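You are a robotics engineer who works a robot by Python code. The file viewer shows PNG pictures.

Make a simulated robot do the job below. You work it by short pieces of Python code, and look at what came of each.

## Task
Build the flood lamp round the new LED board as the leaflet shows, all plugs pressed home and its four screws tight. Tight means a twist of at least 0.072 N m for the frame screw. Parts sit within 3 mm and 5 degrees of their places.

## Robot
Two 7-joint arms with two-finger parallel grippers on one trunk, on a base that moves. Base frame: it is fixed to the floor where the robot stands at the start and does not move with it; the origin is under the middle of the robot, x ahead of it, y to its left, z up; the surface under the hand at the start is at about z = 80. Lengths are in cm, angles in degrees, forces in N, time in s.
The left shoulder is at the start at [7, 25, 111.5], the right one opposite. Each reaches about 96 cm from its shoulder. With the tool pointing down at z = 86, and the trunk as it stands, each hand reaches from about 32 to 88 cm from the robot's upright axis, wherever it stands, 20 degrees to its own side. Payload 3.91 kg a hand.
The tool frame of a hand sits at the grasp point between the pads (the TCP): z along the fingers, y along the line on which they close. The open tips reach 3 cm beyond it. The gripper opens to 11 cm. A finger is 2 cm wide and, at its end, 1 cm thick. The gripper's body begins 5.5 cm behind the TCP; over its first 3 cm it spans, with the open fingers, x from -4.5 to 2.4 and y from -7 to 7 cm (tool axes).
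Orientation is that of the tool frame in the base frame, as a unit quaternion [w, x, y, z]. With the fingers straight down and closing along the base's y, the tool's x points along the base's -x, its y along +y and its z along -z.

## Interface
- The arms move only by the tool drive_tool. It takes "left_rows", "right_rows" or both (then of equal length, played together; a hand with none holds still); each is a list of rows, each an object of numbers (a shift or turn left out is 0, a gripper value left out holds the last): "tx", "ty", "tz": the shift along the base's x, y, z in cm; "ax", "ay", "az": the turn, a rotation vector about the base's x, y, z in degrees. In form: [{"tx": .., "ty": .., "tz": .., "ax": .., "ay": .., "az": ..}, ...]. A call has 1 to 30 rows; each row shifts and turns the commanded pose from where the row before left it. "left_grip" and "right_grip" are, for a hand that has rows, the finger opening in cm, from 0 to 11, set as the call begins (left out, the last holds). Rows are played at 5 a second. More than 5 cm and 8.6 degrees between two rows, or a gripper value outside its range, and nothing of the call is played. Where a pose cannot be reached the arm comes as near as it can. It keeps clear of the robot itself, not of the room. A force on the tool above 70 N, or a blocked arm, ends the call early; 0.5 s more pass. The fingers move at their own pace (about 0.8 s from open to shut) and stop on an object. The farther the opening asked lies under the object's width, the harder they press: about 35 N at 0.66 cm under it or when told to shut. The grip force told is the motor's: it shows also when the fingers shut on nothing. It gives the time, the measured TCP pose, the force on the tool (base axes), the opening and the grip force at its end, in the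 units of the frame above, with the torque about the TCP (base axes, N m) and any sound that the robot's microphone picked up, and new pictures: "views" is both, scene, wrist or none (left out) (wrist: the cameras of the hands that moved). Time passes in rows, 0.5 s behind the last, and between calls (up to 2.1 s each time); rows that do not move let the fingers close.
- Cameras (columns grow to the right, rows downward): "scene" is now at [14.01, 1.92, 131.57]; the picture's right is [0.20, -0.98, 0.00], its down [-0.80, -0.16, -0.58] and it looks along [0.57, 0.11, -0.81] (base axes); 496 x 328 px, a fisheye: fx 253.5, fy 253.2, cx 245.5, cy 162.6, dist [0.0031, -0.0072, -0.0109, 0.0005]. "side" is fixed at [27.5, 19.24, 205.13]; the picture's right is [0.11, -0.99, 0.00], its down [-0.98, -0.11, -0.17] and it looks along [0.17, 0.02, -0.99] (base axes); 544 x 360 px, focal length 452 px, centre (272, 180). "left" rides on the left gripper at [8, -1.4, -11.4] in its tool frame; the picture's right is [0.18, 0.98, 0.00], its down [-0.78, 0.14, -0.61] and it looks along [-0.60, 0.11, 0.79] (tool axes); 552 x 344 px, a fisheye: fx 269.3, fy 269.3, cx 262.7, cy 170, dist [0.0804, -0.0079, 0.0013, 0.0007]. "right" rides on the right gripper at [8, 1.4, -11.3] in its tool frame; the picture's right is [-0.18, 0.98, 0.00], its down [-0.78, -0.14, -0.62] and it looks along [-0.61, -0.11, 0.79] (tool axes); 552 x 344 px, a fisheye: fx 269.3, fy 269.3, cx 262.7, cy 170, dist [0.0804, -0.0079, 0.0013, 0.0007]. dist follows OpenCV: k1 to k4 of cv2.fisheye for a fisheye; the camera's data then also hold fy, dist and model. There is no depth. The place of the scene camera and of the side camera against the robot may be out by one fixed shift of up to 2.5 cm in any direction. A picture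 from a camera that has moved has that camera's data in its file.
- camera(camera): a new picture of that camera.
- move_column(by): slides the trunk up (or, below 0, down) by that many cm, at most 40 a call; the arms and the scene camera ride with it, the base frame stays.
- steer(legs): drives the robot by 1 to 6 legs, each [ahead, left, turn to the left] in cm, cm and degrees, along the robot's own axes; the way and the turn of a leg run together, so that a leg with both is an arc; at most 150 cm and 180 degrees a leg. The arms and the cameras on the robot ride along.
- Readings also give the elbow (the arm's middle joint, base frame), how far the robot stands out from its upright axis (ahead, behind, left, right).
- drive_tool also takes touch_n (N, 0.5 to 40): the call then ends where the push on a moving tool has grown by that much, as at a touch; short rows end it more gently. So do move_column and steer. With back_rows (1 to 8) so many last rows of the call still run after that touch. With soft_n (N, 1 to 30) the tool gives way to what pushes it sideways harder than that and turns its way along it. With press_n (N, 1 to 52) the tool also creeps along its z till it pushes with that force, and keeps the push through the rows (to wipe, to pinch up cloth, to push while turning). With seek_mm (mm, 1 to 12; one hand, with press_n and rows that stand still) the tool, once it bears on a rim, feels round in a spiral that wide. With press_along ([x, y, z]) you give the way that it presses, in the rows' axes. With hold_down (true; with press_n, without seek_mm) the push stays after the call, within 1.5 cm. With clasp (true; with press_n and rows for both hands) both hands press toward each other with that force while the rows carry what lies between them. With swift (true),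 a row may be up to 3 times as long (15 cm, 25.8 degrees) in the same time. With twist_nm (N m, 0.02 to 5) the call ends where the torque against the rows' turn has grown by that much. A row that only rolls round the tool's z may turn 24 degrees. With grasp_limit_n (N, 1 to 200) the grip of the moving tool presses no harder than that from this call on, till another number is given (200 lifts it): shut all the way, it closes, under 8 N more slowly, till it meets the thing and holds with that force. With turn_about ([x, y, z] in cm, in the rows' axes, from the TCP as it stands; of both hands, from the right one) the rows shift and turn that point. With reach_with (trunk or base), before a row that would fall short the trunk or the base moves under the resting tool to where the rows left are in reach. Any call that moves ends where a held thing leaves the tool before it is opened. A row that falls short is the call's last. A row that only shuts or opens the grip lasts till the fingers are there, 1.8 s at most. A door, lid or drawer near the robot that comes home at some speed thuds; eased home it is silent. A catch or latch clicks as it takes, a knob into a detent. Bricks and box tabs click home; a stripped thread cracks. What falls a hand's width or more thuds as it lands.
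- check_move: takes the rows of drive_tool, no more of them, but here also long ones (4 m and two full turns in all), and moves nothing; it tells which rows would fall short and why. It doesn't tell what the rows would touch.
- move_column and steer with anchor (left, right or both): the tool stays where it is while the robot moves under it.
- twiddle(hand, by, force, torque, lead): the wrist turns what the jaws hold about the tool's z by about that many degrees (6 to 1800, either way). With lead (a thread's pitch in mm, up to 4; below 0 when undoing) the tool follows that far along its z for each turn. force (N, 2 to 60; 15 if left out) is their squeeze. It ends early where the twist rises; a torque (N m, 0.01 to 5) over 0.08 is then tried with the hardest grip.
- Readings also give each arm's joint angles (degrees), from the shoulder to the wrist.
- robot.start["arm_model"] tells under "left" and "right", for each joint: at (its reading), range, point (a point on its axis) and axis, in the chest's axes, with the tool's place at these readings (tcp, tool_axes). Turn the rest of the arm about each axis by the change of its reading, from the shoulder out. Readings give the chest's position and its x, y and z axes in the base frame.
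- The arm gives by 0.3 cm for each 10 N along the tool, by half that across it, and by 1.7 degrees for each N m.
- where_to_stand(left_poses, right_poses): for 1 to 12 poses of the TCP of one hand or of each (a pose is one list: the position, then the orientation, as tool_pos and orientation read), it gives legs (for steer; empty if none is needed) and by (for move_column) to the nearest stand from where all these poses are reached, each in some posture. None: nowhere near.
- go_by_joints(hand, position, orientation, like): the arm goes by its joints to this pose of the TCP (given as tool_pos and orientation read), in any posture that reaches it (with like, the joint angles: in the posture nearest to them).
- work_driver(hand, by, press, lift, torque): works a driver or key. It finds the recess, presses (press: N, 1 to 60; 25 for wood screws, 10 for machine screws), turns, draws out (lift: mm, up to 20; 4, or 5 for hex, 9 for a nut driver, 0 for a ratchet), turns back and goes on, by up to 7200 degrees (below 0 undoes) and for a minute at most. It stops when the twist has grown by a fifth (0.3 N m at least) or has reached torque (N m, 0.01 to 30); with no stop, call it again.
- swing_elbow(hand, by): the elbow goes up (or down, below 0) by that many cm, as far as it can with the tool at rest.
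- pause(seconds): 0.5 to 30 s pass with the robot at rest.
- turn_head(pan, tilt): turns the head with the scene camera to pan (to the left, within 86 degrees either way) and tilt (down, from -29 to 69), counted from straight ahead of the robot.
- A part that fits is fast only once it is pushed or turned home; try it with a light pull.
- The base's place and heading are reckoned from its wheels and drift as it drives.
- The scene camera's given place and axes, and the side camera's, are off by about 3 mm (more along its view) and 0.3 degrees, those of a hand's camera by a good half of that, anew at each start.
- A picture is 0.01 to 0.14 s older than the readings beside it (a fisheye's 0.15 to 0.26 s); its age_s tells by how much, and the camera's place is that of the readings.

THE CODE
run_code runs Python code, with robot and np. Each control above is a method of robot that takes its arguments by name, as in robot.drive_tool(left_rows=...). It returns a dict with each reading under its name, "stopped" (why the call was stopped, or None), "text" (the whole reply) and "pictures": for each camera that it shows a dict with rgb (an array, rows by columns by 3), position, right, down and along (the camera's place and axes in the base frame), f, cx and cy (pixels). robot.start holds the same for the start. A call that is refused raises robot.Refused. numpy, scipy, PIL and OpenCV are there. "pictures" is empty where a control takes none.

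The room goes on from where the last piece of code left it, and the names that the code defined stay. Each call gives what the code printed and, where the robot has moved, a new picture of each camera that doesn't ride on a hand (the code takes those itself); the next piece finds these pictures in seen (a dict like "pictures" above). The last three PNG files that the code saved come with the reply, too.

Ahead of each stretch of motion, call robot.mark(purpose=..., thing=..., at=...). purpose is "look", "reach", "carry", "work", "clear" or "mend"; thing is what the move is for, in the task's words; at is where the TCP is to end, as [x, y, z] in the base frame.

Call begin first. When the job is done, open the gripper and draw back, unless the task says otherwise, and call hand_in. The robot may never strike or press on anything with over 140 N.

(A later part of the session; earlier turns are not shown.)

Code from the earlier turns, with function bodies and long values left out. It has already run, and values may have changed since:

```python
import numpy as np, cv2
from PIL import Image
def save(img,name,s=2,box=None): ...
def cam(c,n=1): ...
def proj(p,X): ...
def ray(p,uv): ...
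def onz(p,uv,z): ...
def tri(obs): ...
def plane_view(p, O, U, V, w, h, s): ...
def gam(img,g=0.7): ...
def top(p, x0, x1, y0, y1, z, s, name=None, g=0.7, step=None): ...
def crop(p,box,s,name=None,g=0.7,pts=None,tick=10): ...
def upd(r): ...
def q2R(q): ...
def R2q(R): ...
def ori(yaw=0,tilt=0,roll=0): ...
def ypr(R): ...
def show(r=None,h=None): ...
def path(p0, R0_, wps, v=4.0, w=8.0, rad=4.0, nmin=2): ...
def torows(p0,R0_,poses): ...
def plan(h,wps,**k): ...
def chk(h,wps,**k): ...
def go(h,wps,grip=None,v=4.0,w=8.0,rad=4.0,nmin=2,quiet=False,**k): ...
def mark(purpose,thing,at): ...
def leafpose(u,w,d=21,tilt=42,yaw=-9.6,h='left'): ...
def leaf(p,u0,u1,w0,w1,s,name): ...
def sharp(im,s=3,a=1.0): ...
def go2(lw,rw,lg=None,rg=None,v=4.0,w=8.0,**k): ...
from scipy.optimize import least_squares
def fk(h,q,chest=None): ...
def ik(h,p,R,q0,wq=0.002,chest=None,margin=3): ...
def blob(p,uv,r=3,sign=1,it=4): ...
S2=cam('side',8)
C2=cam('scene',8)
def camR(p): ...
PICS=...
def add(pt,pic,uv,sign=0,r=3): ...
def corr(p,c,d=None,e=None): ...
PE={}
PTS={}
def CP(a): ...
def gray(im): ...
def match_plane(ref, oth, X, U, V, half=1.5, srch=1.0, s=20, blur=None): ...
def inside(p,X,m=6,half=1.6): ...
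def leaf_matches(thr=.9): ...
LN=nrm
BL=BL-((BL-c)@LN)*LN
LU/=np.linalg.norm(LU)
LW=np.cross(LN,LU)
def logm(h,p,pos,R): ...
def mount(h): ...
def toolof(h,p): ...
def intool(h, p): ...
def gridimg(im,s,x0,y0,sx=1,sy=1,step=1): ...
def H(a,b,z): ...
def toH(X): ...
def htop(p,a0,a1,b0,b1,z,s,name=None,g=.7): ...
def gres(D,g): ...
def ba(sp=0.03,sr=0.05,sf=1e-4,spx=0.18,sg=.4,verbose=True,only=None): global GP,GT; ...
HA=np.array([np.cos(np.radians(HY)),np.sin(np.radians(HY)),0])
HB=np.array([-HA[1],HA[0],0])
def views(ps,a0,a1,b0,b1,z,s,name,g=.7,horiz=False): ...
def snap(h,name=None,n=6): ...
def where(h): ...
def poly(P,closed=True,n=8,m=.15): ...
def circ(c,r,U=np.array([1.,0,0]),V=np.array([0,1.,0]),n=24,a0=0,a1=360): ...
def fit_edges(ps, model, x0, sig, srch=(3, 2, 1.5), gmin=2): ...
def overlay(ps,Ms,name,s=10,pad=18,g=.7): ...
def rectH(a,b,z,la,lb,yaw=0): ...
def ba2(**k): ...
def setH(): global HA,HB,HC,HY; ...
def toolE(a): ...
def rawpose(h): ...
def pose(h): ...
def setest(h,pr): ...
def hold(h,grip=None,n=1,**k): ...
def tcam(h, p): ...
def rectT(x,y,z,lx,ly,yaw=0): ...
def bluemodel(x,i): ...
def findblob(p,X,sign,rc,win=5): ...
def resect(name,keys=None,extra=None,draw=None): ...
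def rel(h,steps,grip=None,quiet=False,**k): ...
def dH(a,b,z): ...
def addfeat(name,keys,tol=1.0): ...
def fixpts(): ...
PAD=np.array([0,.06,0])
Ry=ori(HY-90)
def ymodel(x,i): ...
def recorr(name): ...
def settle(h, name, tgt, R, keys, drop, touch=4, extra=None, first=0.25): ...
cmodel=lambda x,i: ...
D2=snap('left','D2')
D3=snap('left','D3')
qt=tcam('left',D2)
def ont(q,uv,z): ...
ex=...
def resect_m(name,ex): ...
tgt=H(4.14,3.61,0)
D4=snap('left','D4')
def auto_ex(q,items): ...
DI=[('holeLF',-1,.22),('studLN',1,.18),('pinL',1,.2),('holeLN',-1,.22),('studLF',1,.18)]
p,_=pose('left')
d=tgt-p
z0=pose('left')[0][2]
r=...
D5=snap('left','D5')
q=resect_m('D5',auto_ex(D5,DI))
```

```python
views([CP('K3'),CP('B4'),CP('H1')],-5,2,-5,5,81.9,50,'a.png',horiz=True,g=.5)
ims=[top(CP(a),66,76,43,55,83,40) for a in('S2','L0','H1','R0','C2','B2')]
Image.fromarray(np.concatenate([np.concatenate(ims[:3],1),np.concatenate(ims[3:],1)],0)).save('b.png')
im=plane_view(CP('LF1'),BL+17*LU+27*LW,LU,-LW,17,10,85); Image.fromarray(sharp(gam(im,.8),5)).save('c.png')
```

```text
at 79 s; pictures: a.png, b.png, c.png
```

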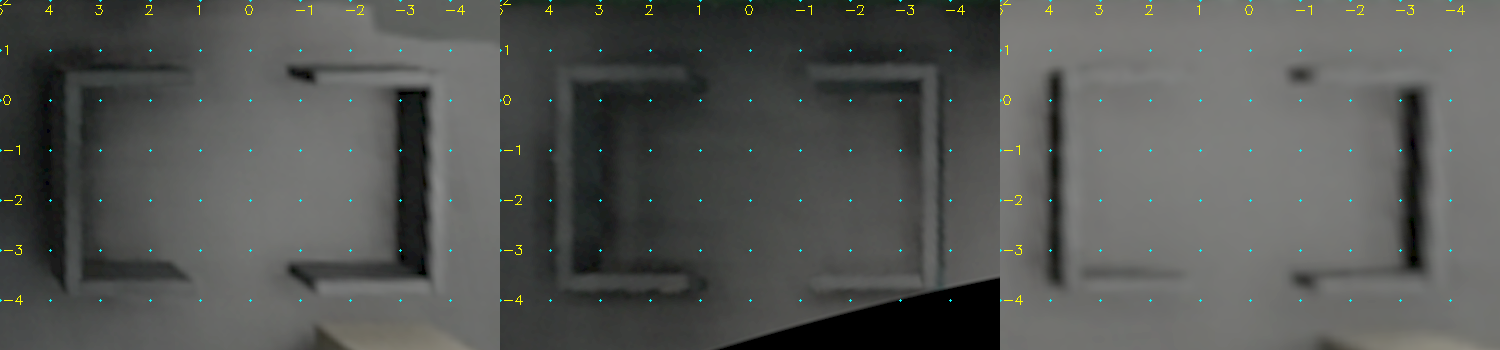

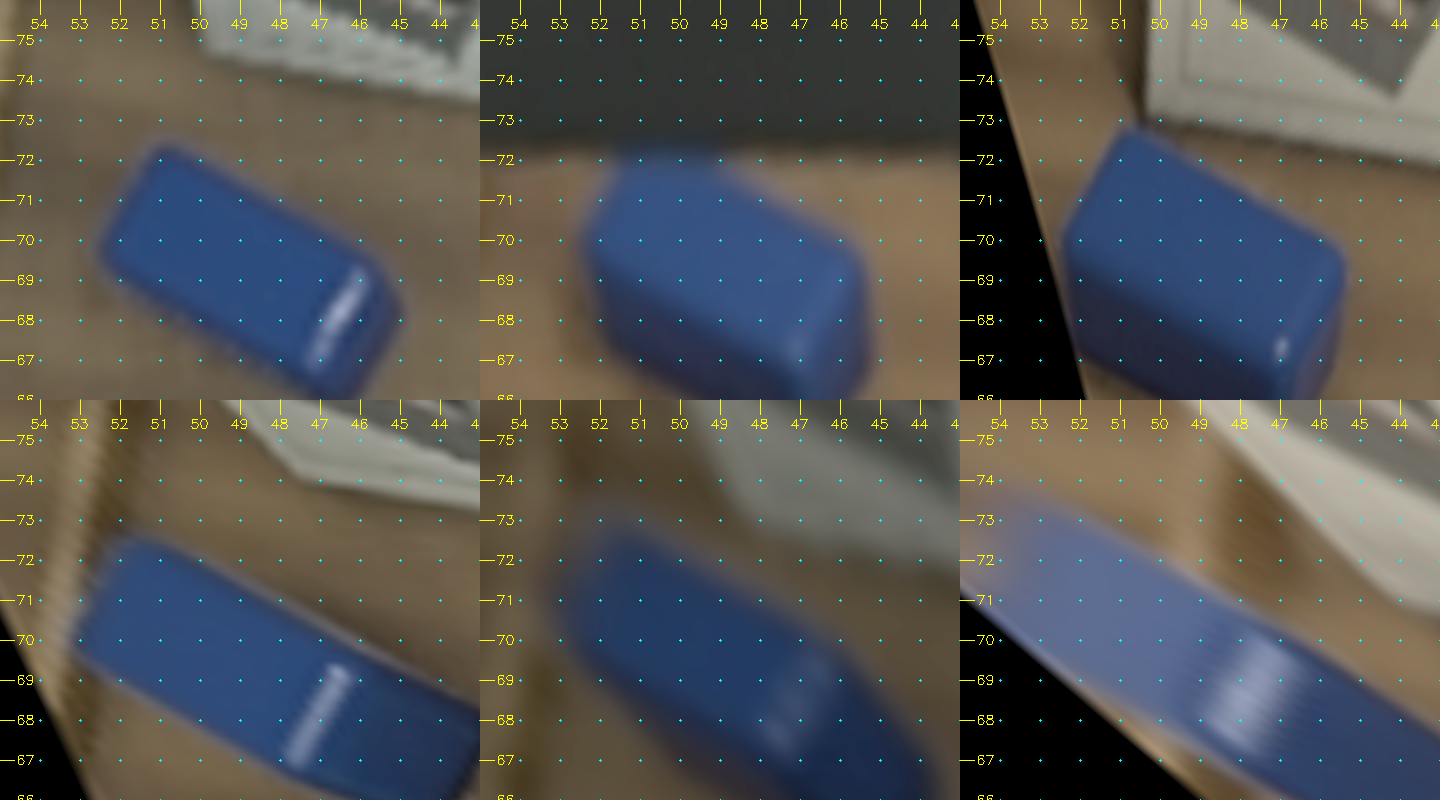

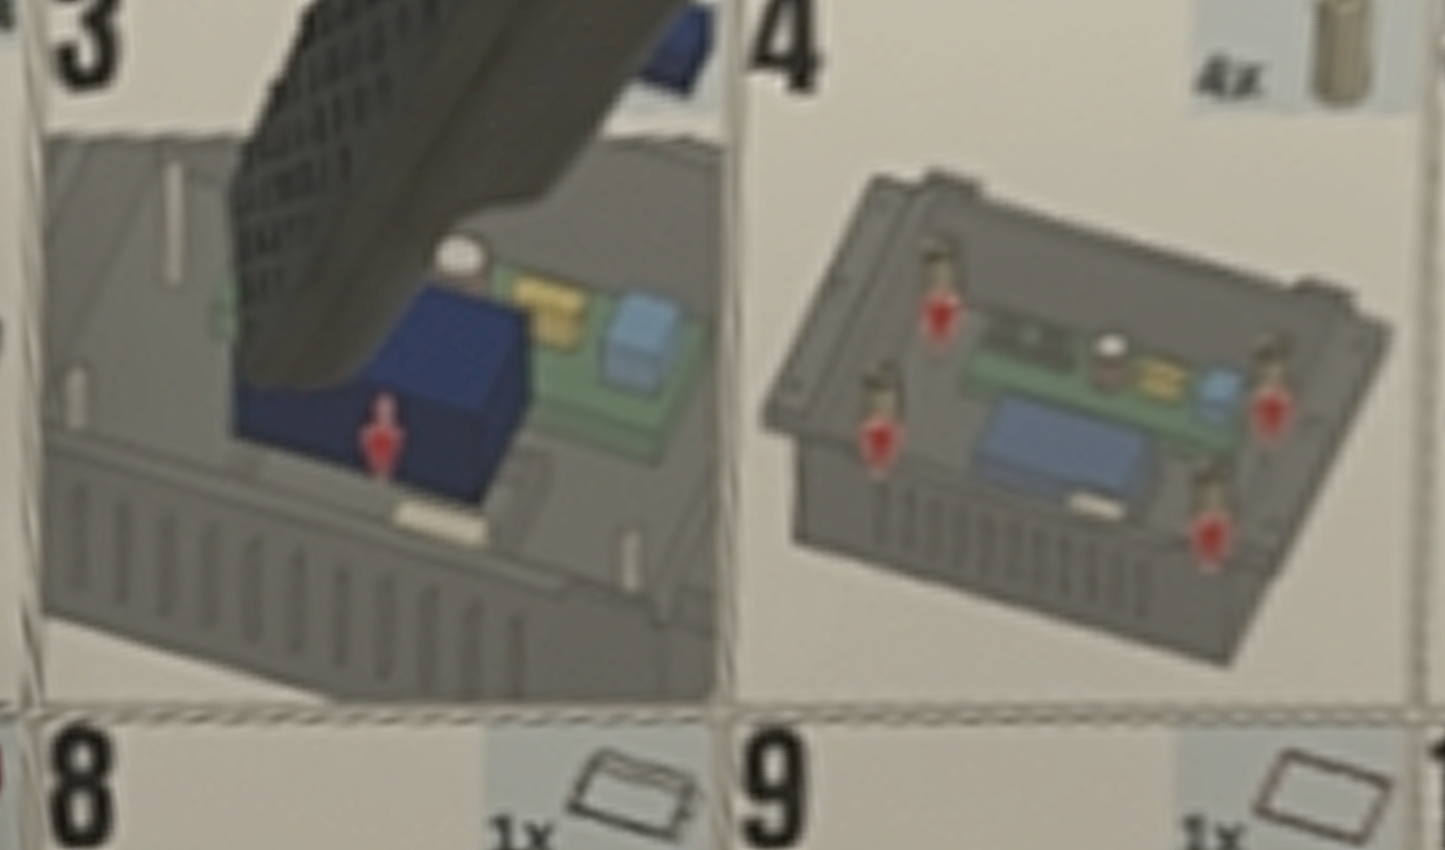

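```python
def rectW(x,y,z,la,lb,yaw):
    c,s=np.cos(np.radians(yaw)),np.sin(np.radians(yaw))
    return np.array([[x+c*i*la/2-s*j*lb/2,y+s*i*la/2+c*j*lb/2,z] for i,j in((1,1),(1,-1),(-1,-1),(-1,1))])
mark('clear','dimmer card',H(4.18,3.6,93))
hold('left',1.5)
p0,_=pose('left')
bx=np.array([69.3,48.9,89.5]); Rb=ori(-118.7)
mark('reach','dark blue box',[69.3,48.9,84.6])
go('left',[(p0+[0,0,6.5],None)],v=3.5,quiet=True)
go('left',[(p0+[4,1.5,9],None),(bx+[-3,-1,4],Rb),(bx,Rb)],rad=3,grip=6.0)
X1=snap('left','X1'); where('left')
save(gam(X1['rgb']),'a.png',2.5)
ims=[top(p,64,75,43,55,83.5,60) for p in(X1,CP('H1'))]; Image.fromarray(np.concatenate(ims,1)).save('b.png')
```

```text
left [41.65, 37.9, 85.57] ypr [-9.941e+01  1.000e-02 -1.600e-01] F [-0.6, -0.2, -0.1] M [-0.01, -0.01, 0.03] w 1.48 g 0.0 J [76.4, 79.9, -87.6, 127.9, 81.4, -82.9, -50.9] elb [15.41, 63.95, 109.66]
 t 79.6 stopped None ["left joints allow a turn about the tool's z of: [120.0, -220.0]"]
left [69.18, 49.07, 89.37] ypr [-1.1841e+02  8.0000e-02  3.5000e-01] F [0.3, 0.0, 0.6] M [-0.01, 0.0, 0.0] w 5.98 g 0.0 J [82.9, 53.1, -82.1, 67.0, 85.4, -89.9, -104.9] elb [32.12, 55.8, 108.5]
 t 84.0 stopped None ["left joints allow a turn about the tool's z of: [60.0, -280.0]"]
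left true [69.25 49.08 89.36] H [29.87 19.11 89.36] ypr [-118.44    0.14    0.26]
at 84 s; pictures: scene, side, a.png, b.png
```

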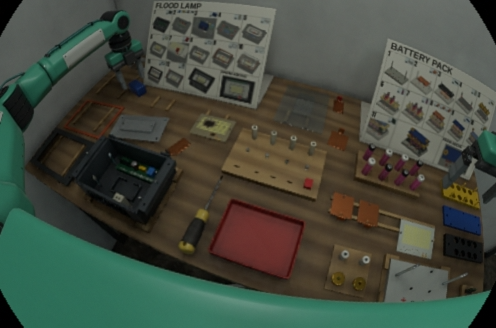

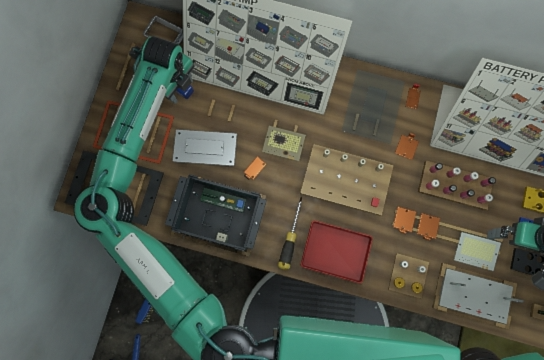

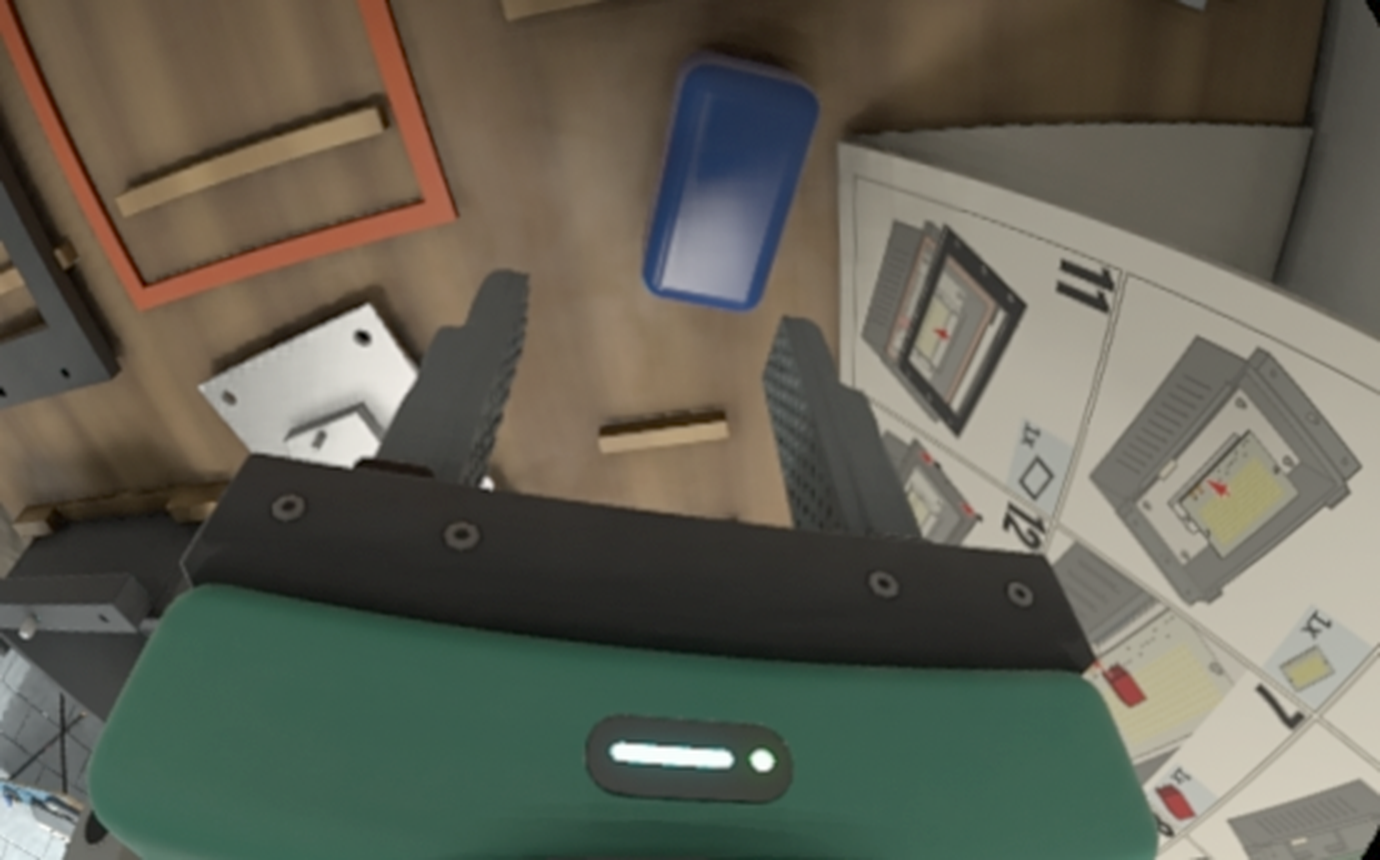

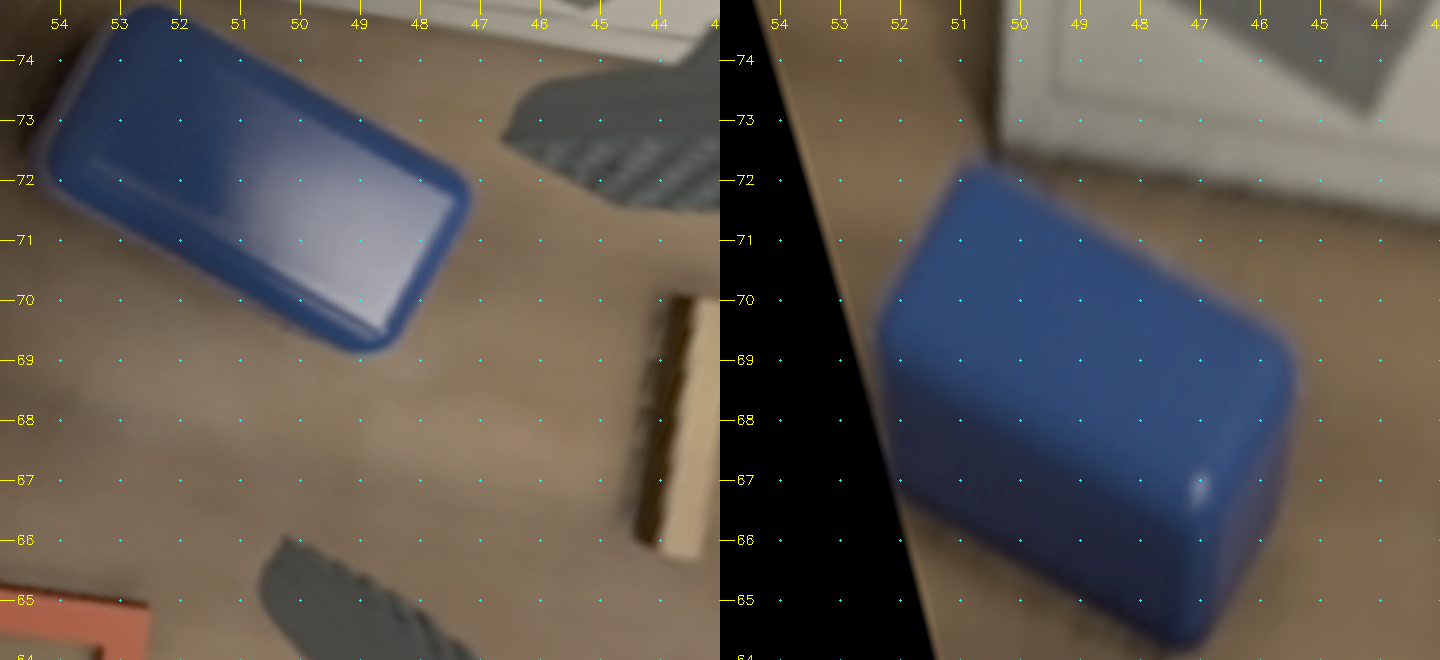

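```python
S3=cam('side',6); C3=cam('scene',6)
a=np.concatenate([crop(S2,(140,50,240,130),7),crop(S3,(140,50,240,130),7)],1); Image.fromarray(a).save('a.png')
a=np.concatenate([crop(C2,(100,55,190,125),8),crop(C3,(100,55,190,125),8)],1); Image.fromarray(a).save('b.png')
ims=[top(p,50,82,36,62,80.5,28) for p in(X1,CP('H1'))]; Image.fromarray(np.concatenate(ims,1)).save('c.png')
print(X1['position'])
```

```text
[ 72.04536629  56.9207693  100.9263889 ]
at 84 s; pictures: a.png, b.png, c.png
```

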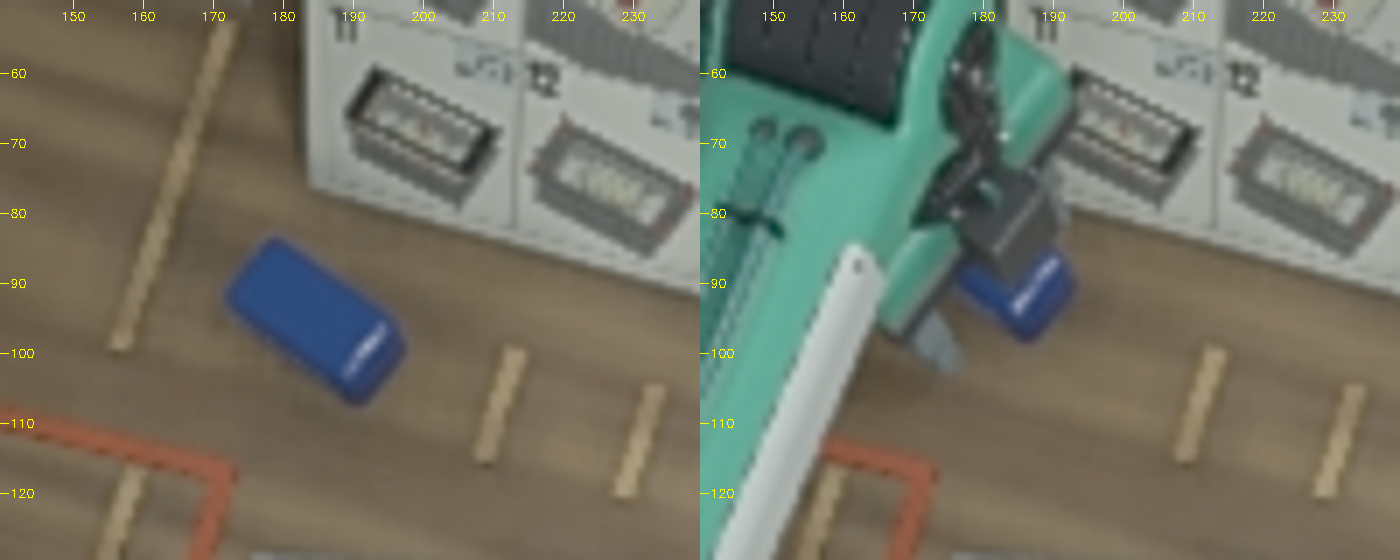

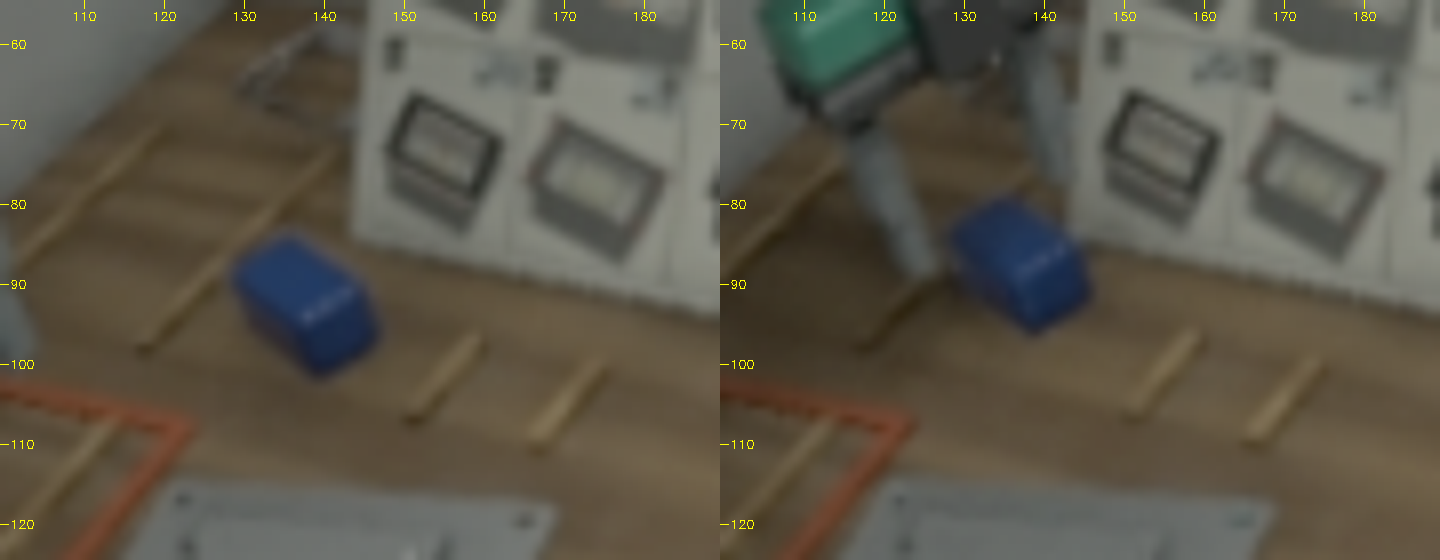

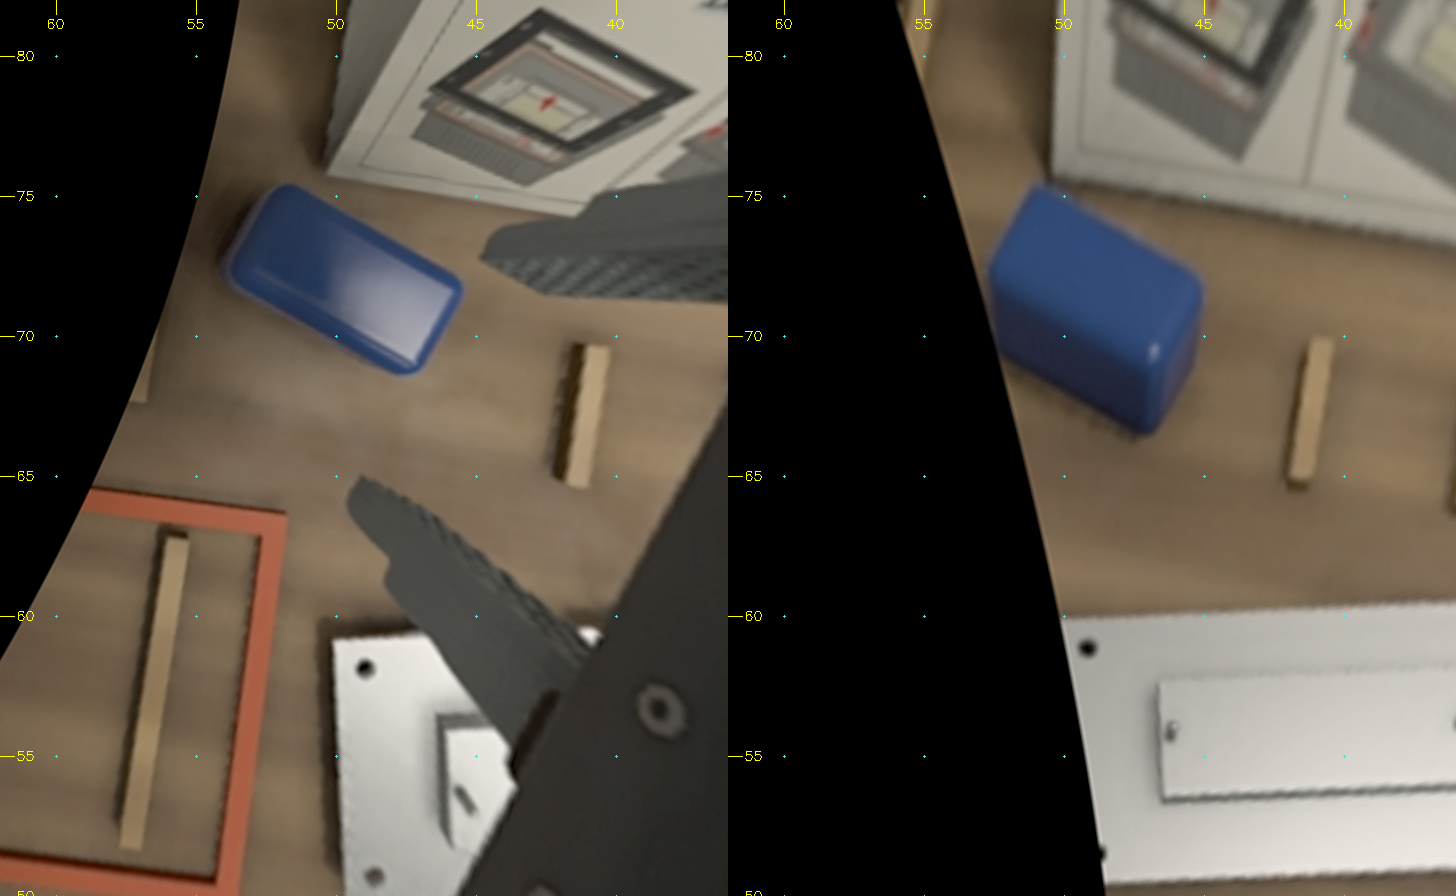

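```python
X2=snap('left','X2')
xx=fit_edges([X2],lambda x,i:poly(rectW(*x),m=.25),[72.1,50.7,83.0,3.5,6.6,-28.7],[.5,.5,.001,.3,.3,4],srch=(5,3,2))
overlay([X2],[poly(rectW(*xx),m=.25)],'a.png',s=7)
Rb=ori(xx[5]-90); g=np.array([xx[0],xx[1],85.15])-Rb.apply(PAD)
pts=[[sx,2.2+.95,3] for sx in(-1,1)]+[[sx,2.2+1.4,0] for sx in(-1,1)]+[[sx,7,-5.5] for sx in(-4.5,2.4)]
print([round(float((g+Rb.apply(p)-BL)@LN),2) for p in pts])
```

```text
fit [ 72.141  50.791  83.      3.645   6.775 -29.683] n 32 / 32 rms 0.2
[1.3, 0.71, 2.51, 1.91, 3.7, 1.65]
at 84 s; pictures: a.png
```

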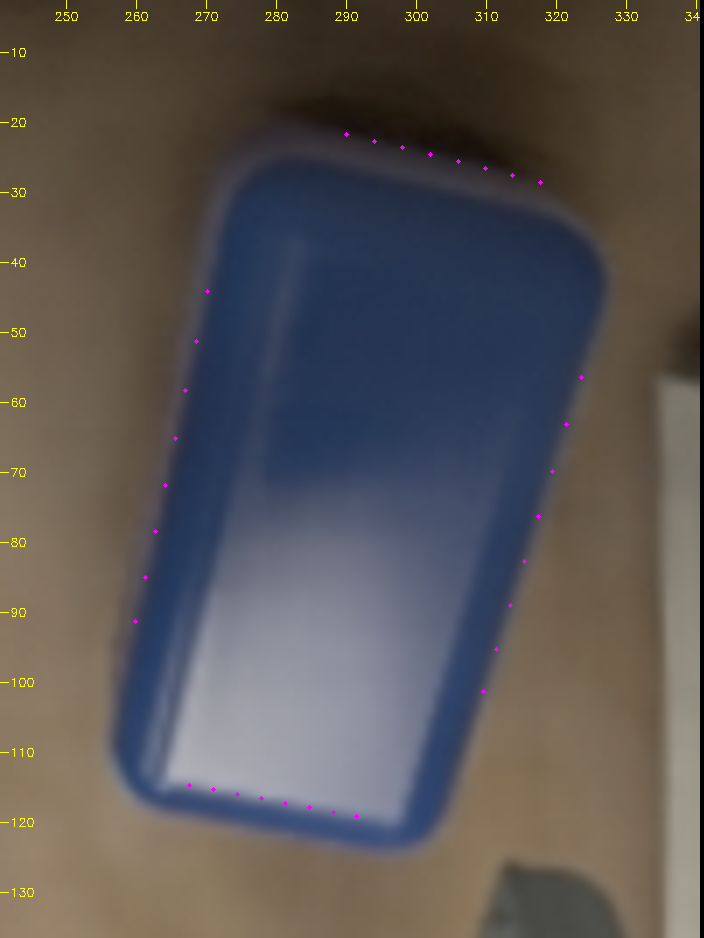

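```python
xx2=fit_edges([X2],lambda x,i:poly(rectW(*x),m=.25),[71.98,50.5,83.0,3.6,6.7,-29.7],[.5,.5,.001,.3,.3,4],srch=(1.5,1.5))
Rb=ori(xx2[5]-90); setest('left',X2['tool']); g=np.array([xx2[0],xx2[1],84.9])-Rb.apply(PAD)
mark('reach','dark blue box',g)
r=go('left',[(g+[0,0,2.6],Rb),(g,Rb)],v=1.2,rad=1,grip=4.6,touch_n=5)
X3=snap('left','X3'); crop(X3,(180,40,350,210),6,'a.png');
```

```text
fit [ 71.986  50.519  83.      3.645   6.842 -29.52 ] n 32 / 32 rms 0.13
left [71.77, 50.56, 85.1] ypr [-119.33   -0.21   -0.14] F [-0.1, 0.2, -0.6] M [0.04, 0.02, 0.01] w 4.61 g 0.1 J [80.2, 48.4, -83.3, 56.5, 84.7, -85.8, -111.5] elb [34.74, 53.5, 107.04]
 t 87.5 stopped None ["left joints allow a turn about the tool's z of: [60.0, -280.0]"]
at 88 s; pictures: scene, side, a.png
```

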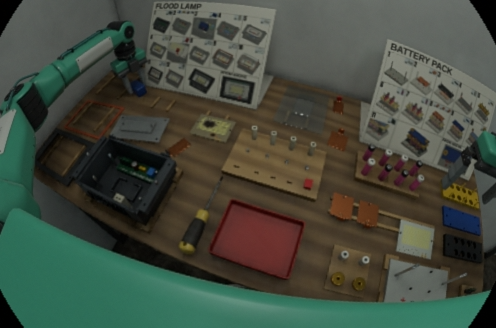

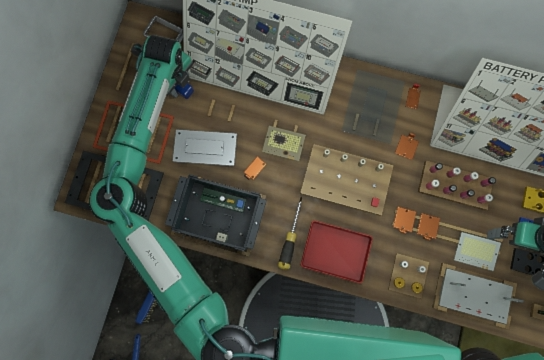

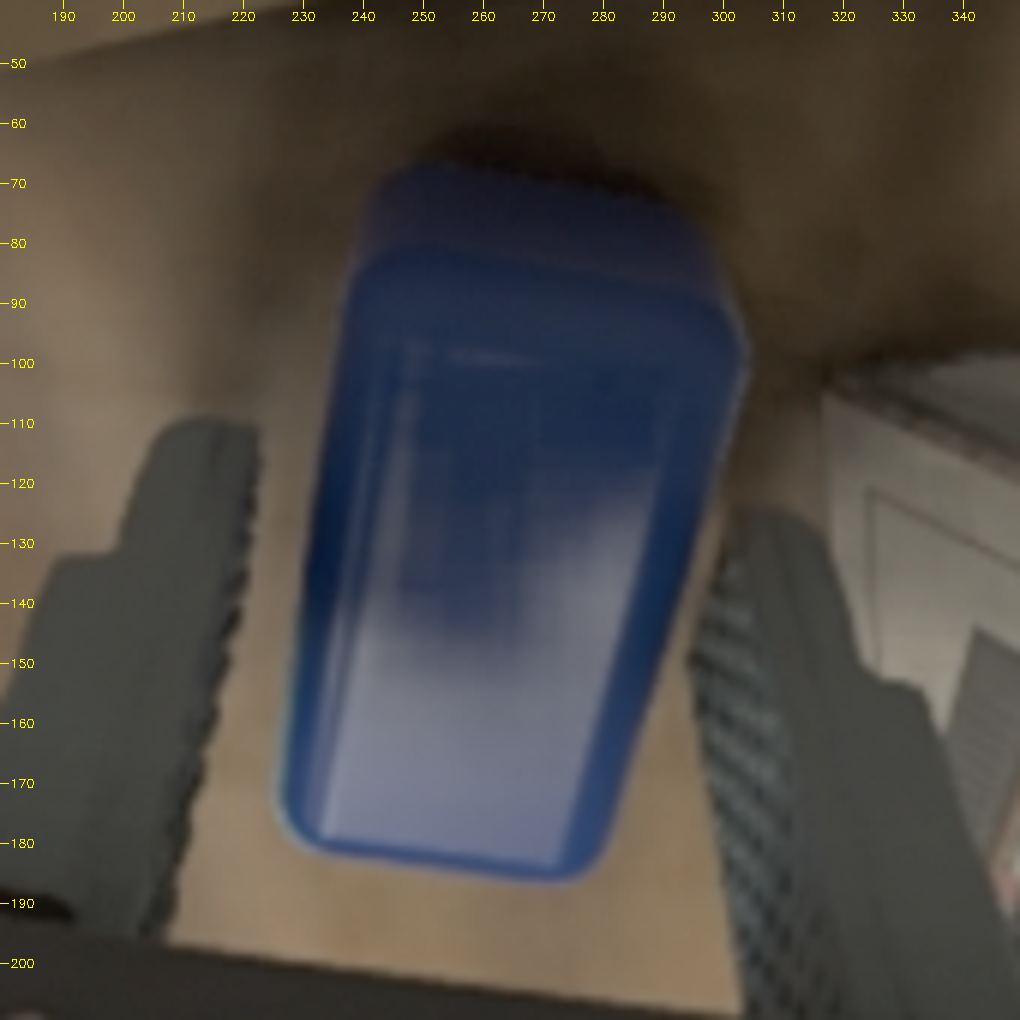

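```python
hold('left',2.6)
X4=snap('left','X4'); p0,_=where('left')
def rbox(x,camp,up,zb):
    # x: cx,cy,ztop,lx,ly,yaw,r ; silhouette edges; camera on the +x side
    cx,cy,zt,lx,ly,yw,r=x; T=rectW(cx,cy,zt-up*r,lx-2*r,ly-2*r,yw); B=rectW(cx,cy,zb+up*r,lx-2*r,ly-2*r,yw)
    M=np.concatenate([poly(B[:2],False,m=.1),poly(T[1:4],False,m=.1),poly(T[[3,0]],False,m=.1)])
    v=camp-M[:,:3]; n=np.cross(M[:,3:],v); n/=np.linalg.norm(n,axis=1)[:,None]
    c=np.array([cx,cy,(zt+zb)/2]); n*=np.sign(((M[:,:3]-c)*n).sum(1))[:,None]
    M[:,:3]+=r*n; return M
ps=[X2,X3]
xw=fit_edges(ps,lambda x,i:rbox(x,ps[i]['position'],1,80.1),[72,50.5,83.5,6.7,3.55,60.5,.55],[.3,.3,.3,.3,.2,3,.05],srch=(3,2,1.5))
qt=tcam('left',X4); zb_t=p0[2]-80.1
xt=fit_edges([qt],lambda x,i:rbox(x,qt['position'],-1,zb_t),[0,.06,p0[2]-xw[2],xw[3],xw[4],0,xw[6]],[.3,.3,.001,.1,.2,3,.001],srch=(3,2,1.5))
overlay([X3,qt],[rbox(xw,X3['position'],1,80.1),rbox(xt,qt['position'],-1,zb_t)],'a.png',s=6)
mark('carry','dark blue box',H(-1.57,0,85.9))
hv=H(-1.57-.06,0,90.0)
go('left',[(p0+[-1,0,3],None),(p0+[-6,-2,10.5],None),(hv+[0,0,6],Ry),(hv,Ry)],rad=3)
X5=snap('left','X5'); save(gam(X5['rgb']),'b.png',2.5)
```

```text
left [71.77, 50.55, 85.11] ypr [-1.1984e+02 -2.0000e-02 -2.6000e-01] F [0.2, -0.3, -0.3] M [-0.01, -0.02, 0.0] w 3.62 g 35.5 J [80.3, 48.3, -83.3, 56.4, 84.7, -85.9, -112.0] elb [34.74, 53.5, 107.04]
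 t 88.1 stopped None ["left joints allow a turn about the tool's z of: [60.0, -280.0]"]
left true [71.76 50.61 85.09] H [32.11 21.01 85.09] ypr [-1.1987e+02 -6.0000e-02 -2.0000e-01]
fit [71.924 50.04  82.339  7.797  3.836 60.342  0.456] n 51 / 64 rms 0.3
fit [ 0.021  0.152  2.749  7.733  3.928 -0.191  0.456] n 22 / 32 rms 0.5
left [35.21, 35.28, 89.86] ypr [-99.01  -0.44   0.37] F [-1.0, -0.8, -0.9] M [0.01, -0.02, -0.01] w 3.62 g 35.7 J [75.6, 84.7, -80.9, 140.8, 84.5, -87.9, -42.8] elb [12.6, 64.65, 110.53]
 t 91.5 stopped None ["left joints allow a turn about the tool's z of: [120.0, -210.0]"]
at 92 s; pictures: scene, side, a.png, b.png
```

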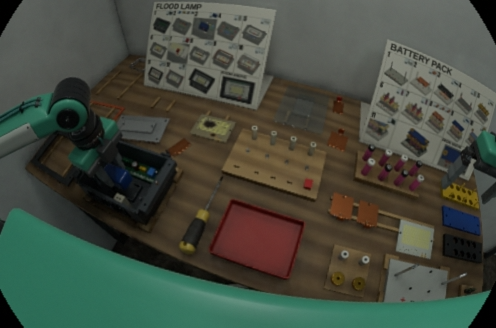

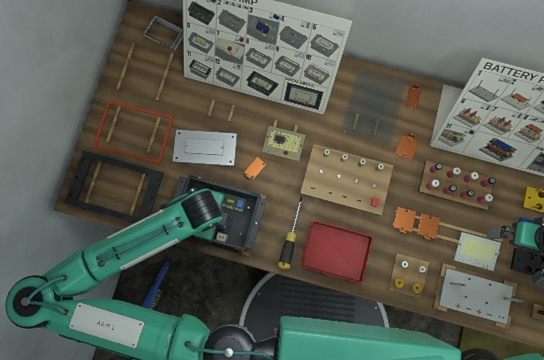

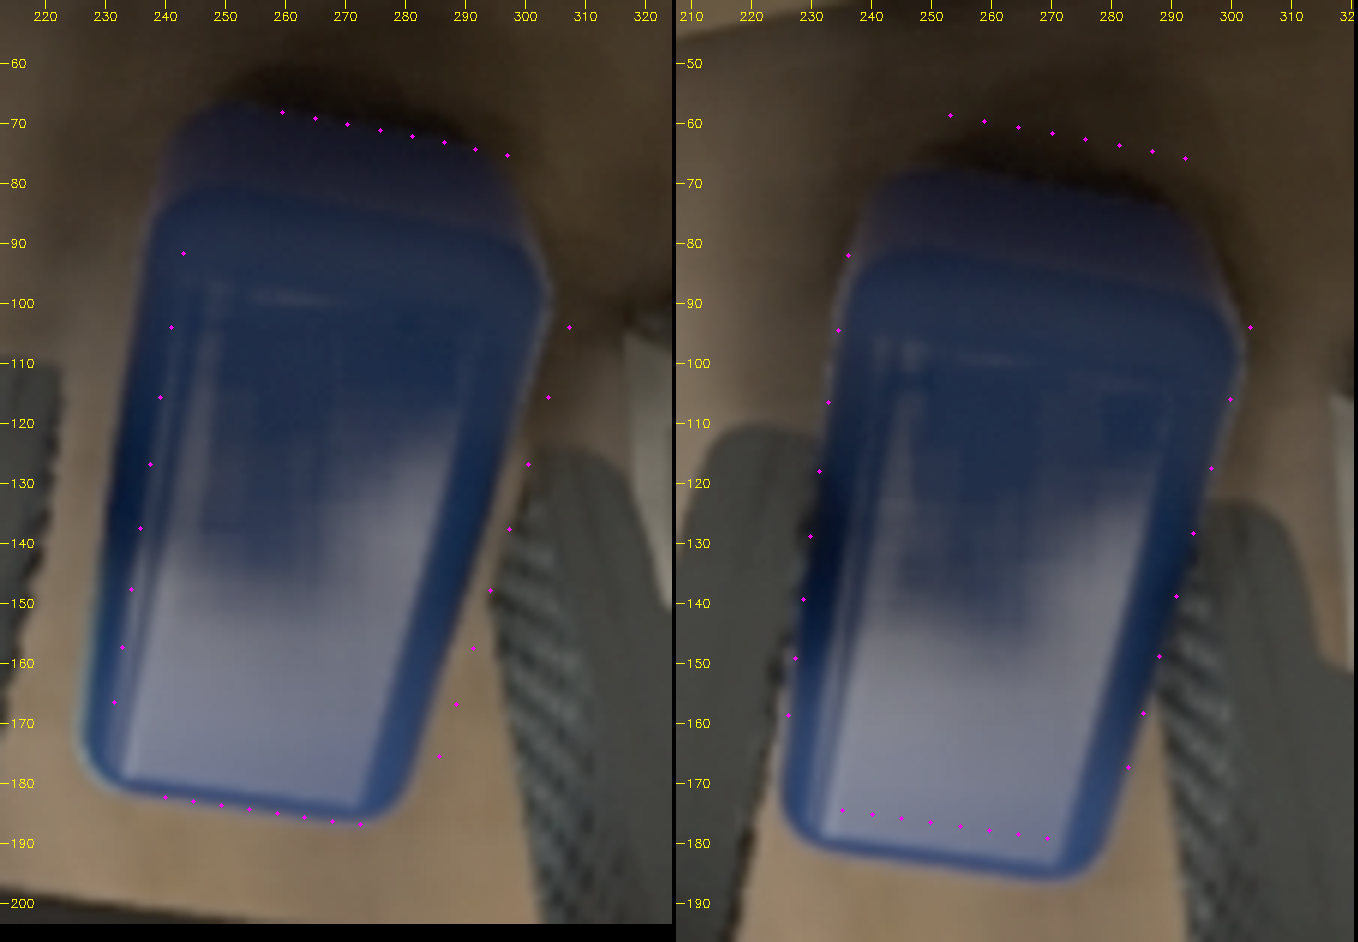

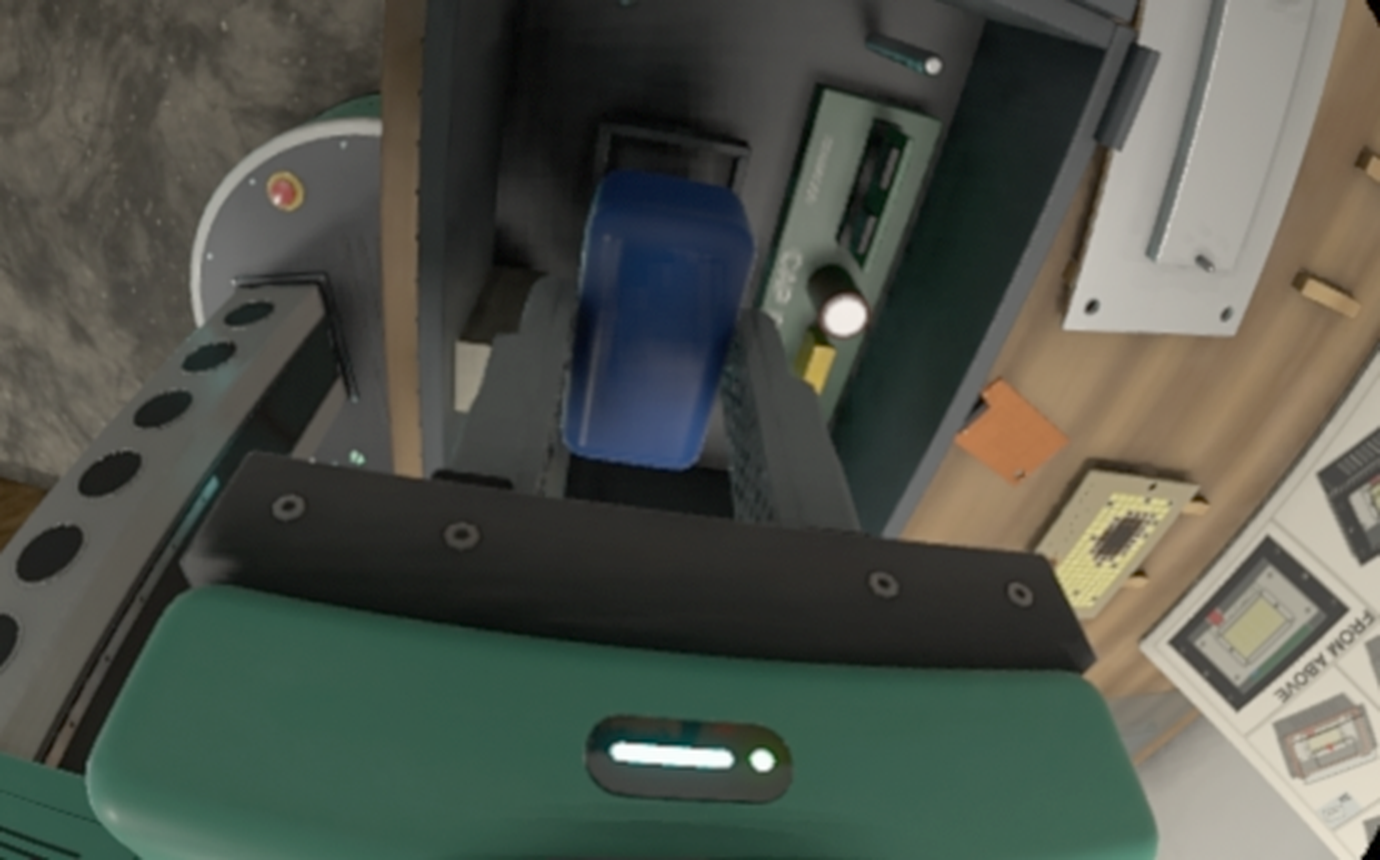

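```python
qt=tcam('left',X4)
xt=fit_edges([qt],lambda x,i:rbox(x,qt['position'],-1,5.05),[0,.06,1.6,6.7,3.67,0,.5],[.5,.3,.5,.5,.001,3,.001],srch=(6,3,2,1.5))
q5=tcam('left',X5)
xt5=fit_edges([q5],lambda x,i:rbox(x,qt['position'],-1,5.05),xt,[.5,.3,.5,.5,.001,3,.001],srch=(2,1.5))
overlay([qt,q5],[rbox(xt,qt['position'],-1,5.05),rbox(xt5,qt['position'],-1,5.05)],'a.png',s=6)
PTS['capH']=H(4.2,0,84.36)
ex=[('studLF',PTS['studLF'],blob(X5,(373.3,26),4,1)),('pcbLN',PTS['pcbLN'],np.array([329,35.3])),('pcbLF',PTS['pcbLF'],np.array([376,48.3])),('capH',PTS['capH'],blob(X5,(337.5,126),11,1))]
q=resect_m('X5',ex)
views([q,CP('K3'),CP('B4')],-5,2,0,6,81.85,80,'b.png',horiz=True,g=.5)
```

```text
fit [-0.055  0.033  1.508  6.802  3.67   0.513  0.5  ] n 31 / 32 rms 0.62
fit [-0.059 -0.     1.419  6.787  3.67   0.038  0.5  ] n 31 / 32 rms 0.59
resect X5 {'studLF': [-0.2, 0.0], 'pcbLN': [0.1, -0.1], 'pcbLF': [0.3, -0.3], 'capH': [-0.1, 0.4]} [-0.04  0.07  0.26  0.02 -0.03  0.02]
left true [35.05 35.28 90.01] H [-1.720e+00  8.000e-02  9.001e+01] ypr [-98.92  -0.47   0.35]
at 92 s; pictures: a.png, b.png
```

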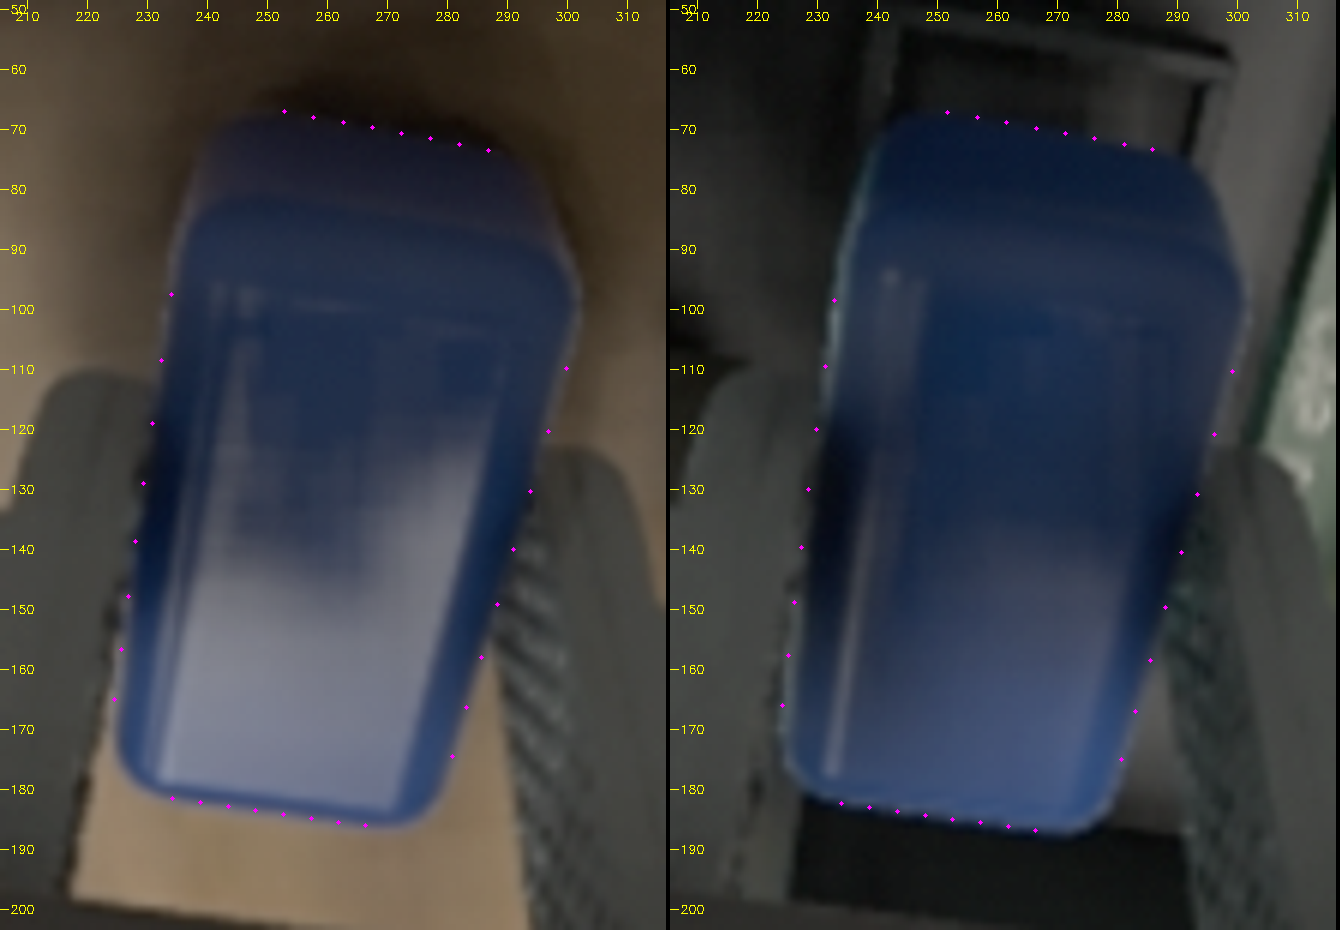

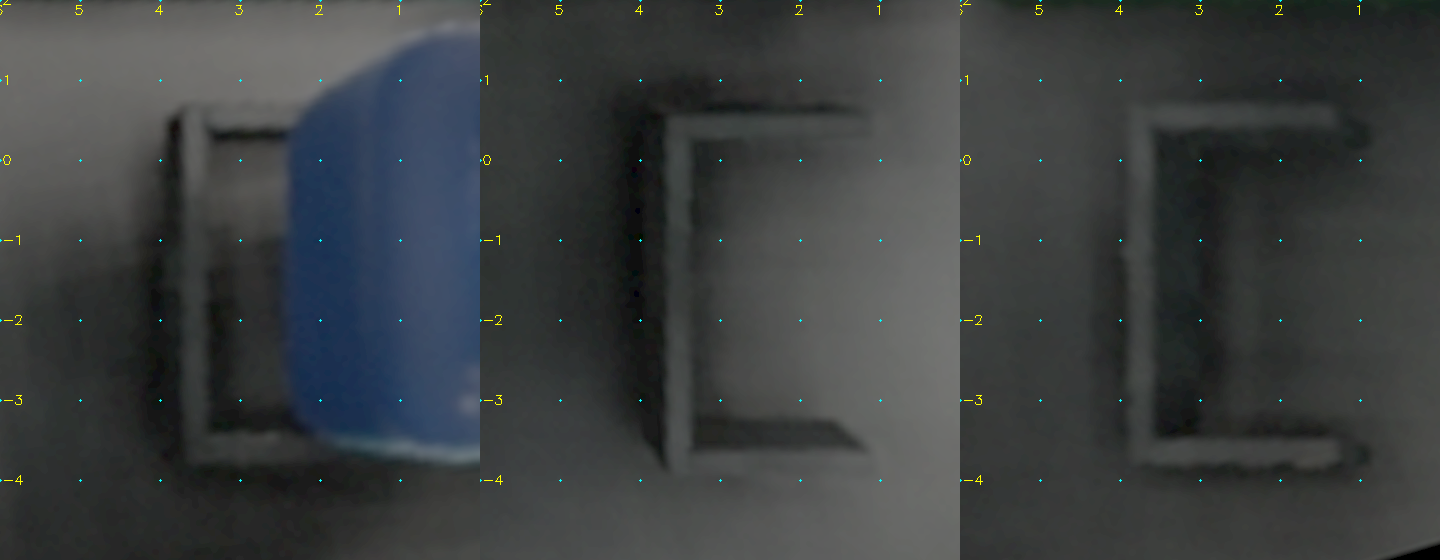

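```python
r=go('left',[(H(-1.62,.05,87.7),Ry)],v=1.2)
X6=snap('left','X6')
q=resect_m('X6',auto_ex(X6,[('studLF',1,.18),('capH',1,.6),('studLN',1,.18)]))
p,_=pose('left'); d=H(-1.6,.05,0)-p; print(d@HA,d@HB)
htop(q,-5,7,0,9,82.05,70,'b.png',g=.5)
if np.hypot(d[0],d[1])<.3:
    r=rel('left',[[d[0],d[1],-.25]]+[[0,0,-.3]]*7,touch_n=4); where('left')
```

```text
left [35.34, 35.06, 87.83] ypr [-9.892e+01  1.000e-02 -1.600e-01] F [0.1, 0.3, -1.8] M [0.02, 0.0, -0.01] w 3.62 g 34.9 J [73.0, 84.0, -82.5, 140.0, 81.7, -85.2, -42.7] elb [12.85, 64.39, 110.05]
 t 92.7 stopped None ["left joints allow a turn about the tool's z of: [130.0, -210.0]"]
resect X6 {'studLF': [0.0, 0.0], 'capH': [-0.1, -0.0]} [-0.25 -0.04 -0.04  0.    0.04 -0.03]
left true [35.06 35.04 87.77] H [-1.67 -0.16 87.77] ypr [-98.93   0.19  -0.12]
0.06820173470880571 0.20581114769860354
left [35.34, 35.13, 85.83] ypr [-9.876e+01  1.000e-02 -1.600e-01] F [1.0, 0.3, -1.4] M [0.02, 0.01, -0.02] w 3.62 g 35.0 J [70.7, 83.7, -83.9, 139.3, 78.7, -83.0, -42.8] elb [12.89, 64.86, 109.65]
 t 94.8 stopped stopped in row 8 (left hand): the force on the tool changed by as much as was asked; the commanded pose now lies on the row's line, as far along as the tool got ["left joints allow a turn about the tool's z of: [120.0, -210.0]", "stopped in row 8 (left hand): the force on the tool changed by as much as was asked; the commanded pose now lies on the row's line, as far along as the tool got"]
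left true [35.33 35.17 85.87] H [-1.430e+00  1.000e-02  8.587e+01] ypr [-9.879e+01  4.000e-02 -1.400e-01]
at 95 s; pictures: scene, side, b.png
```

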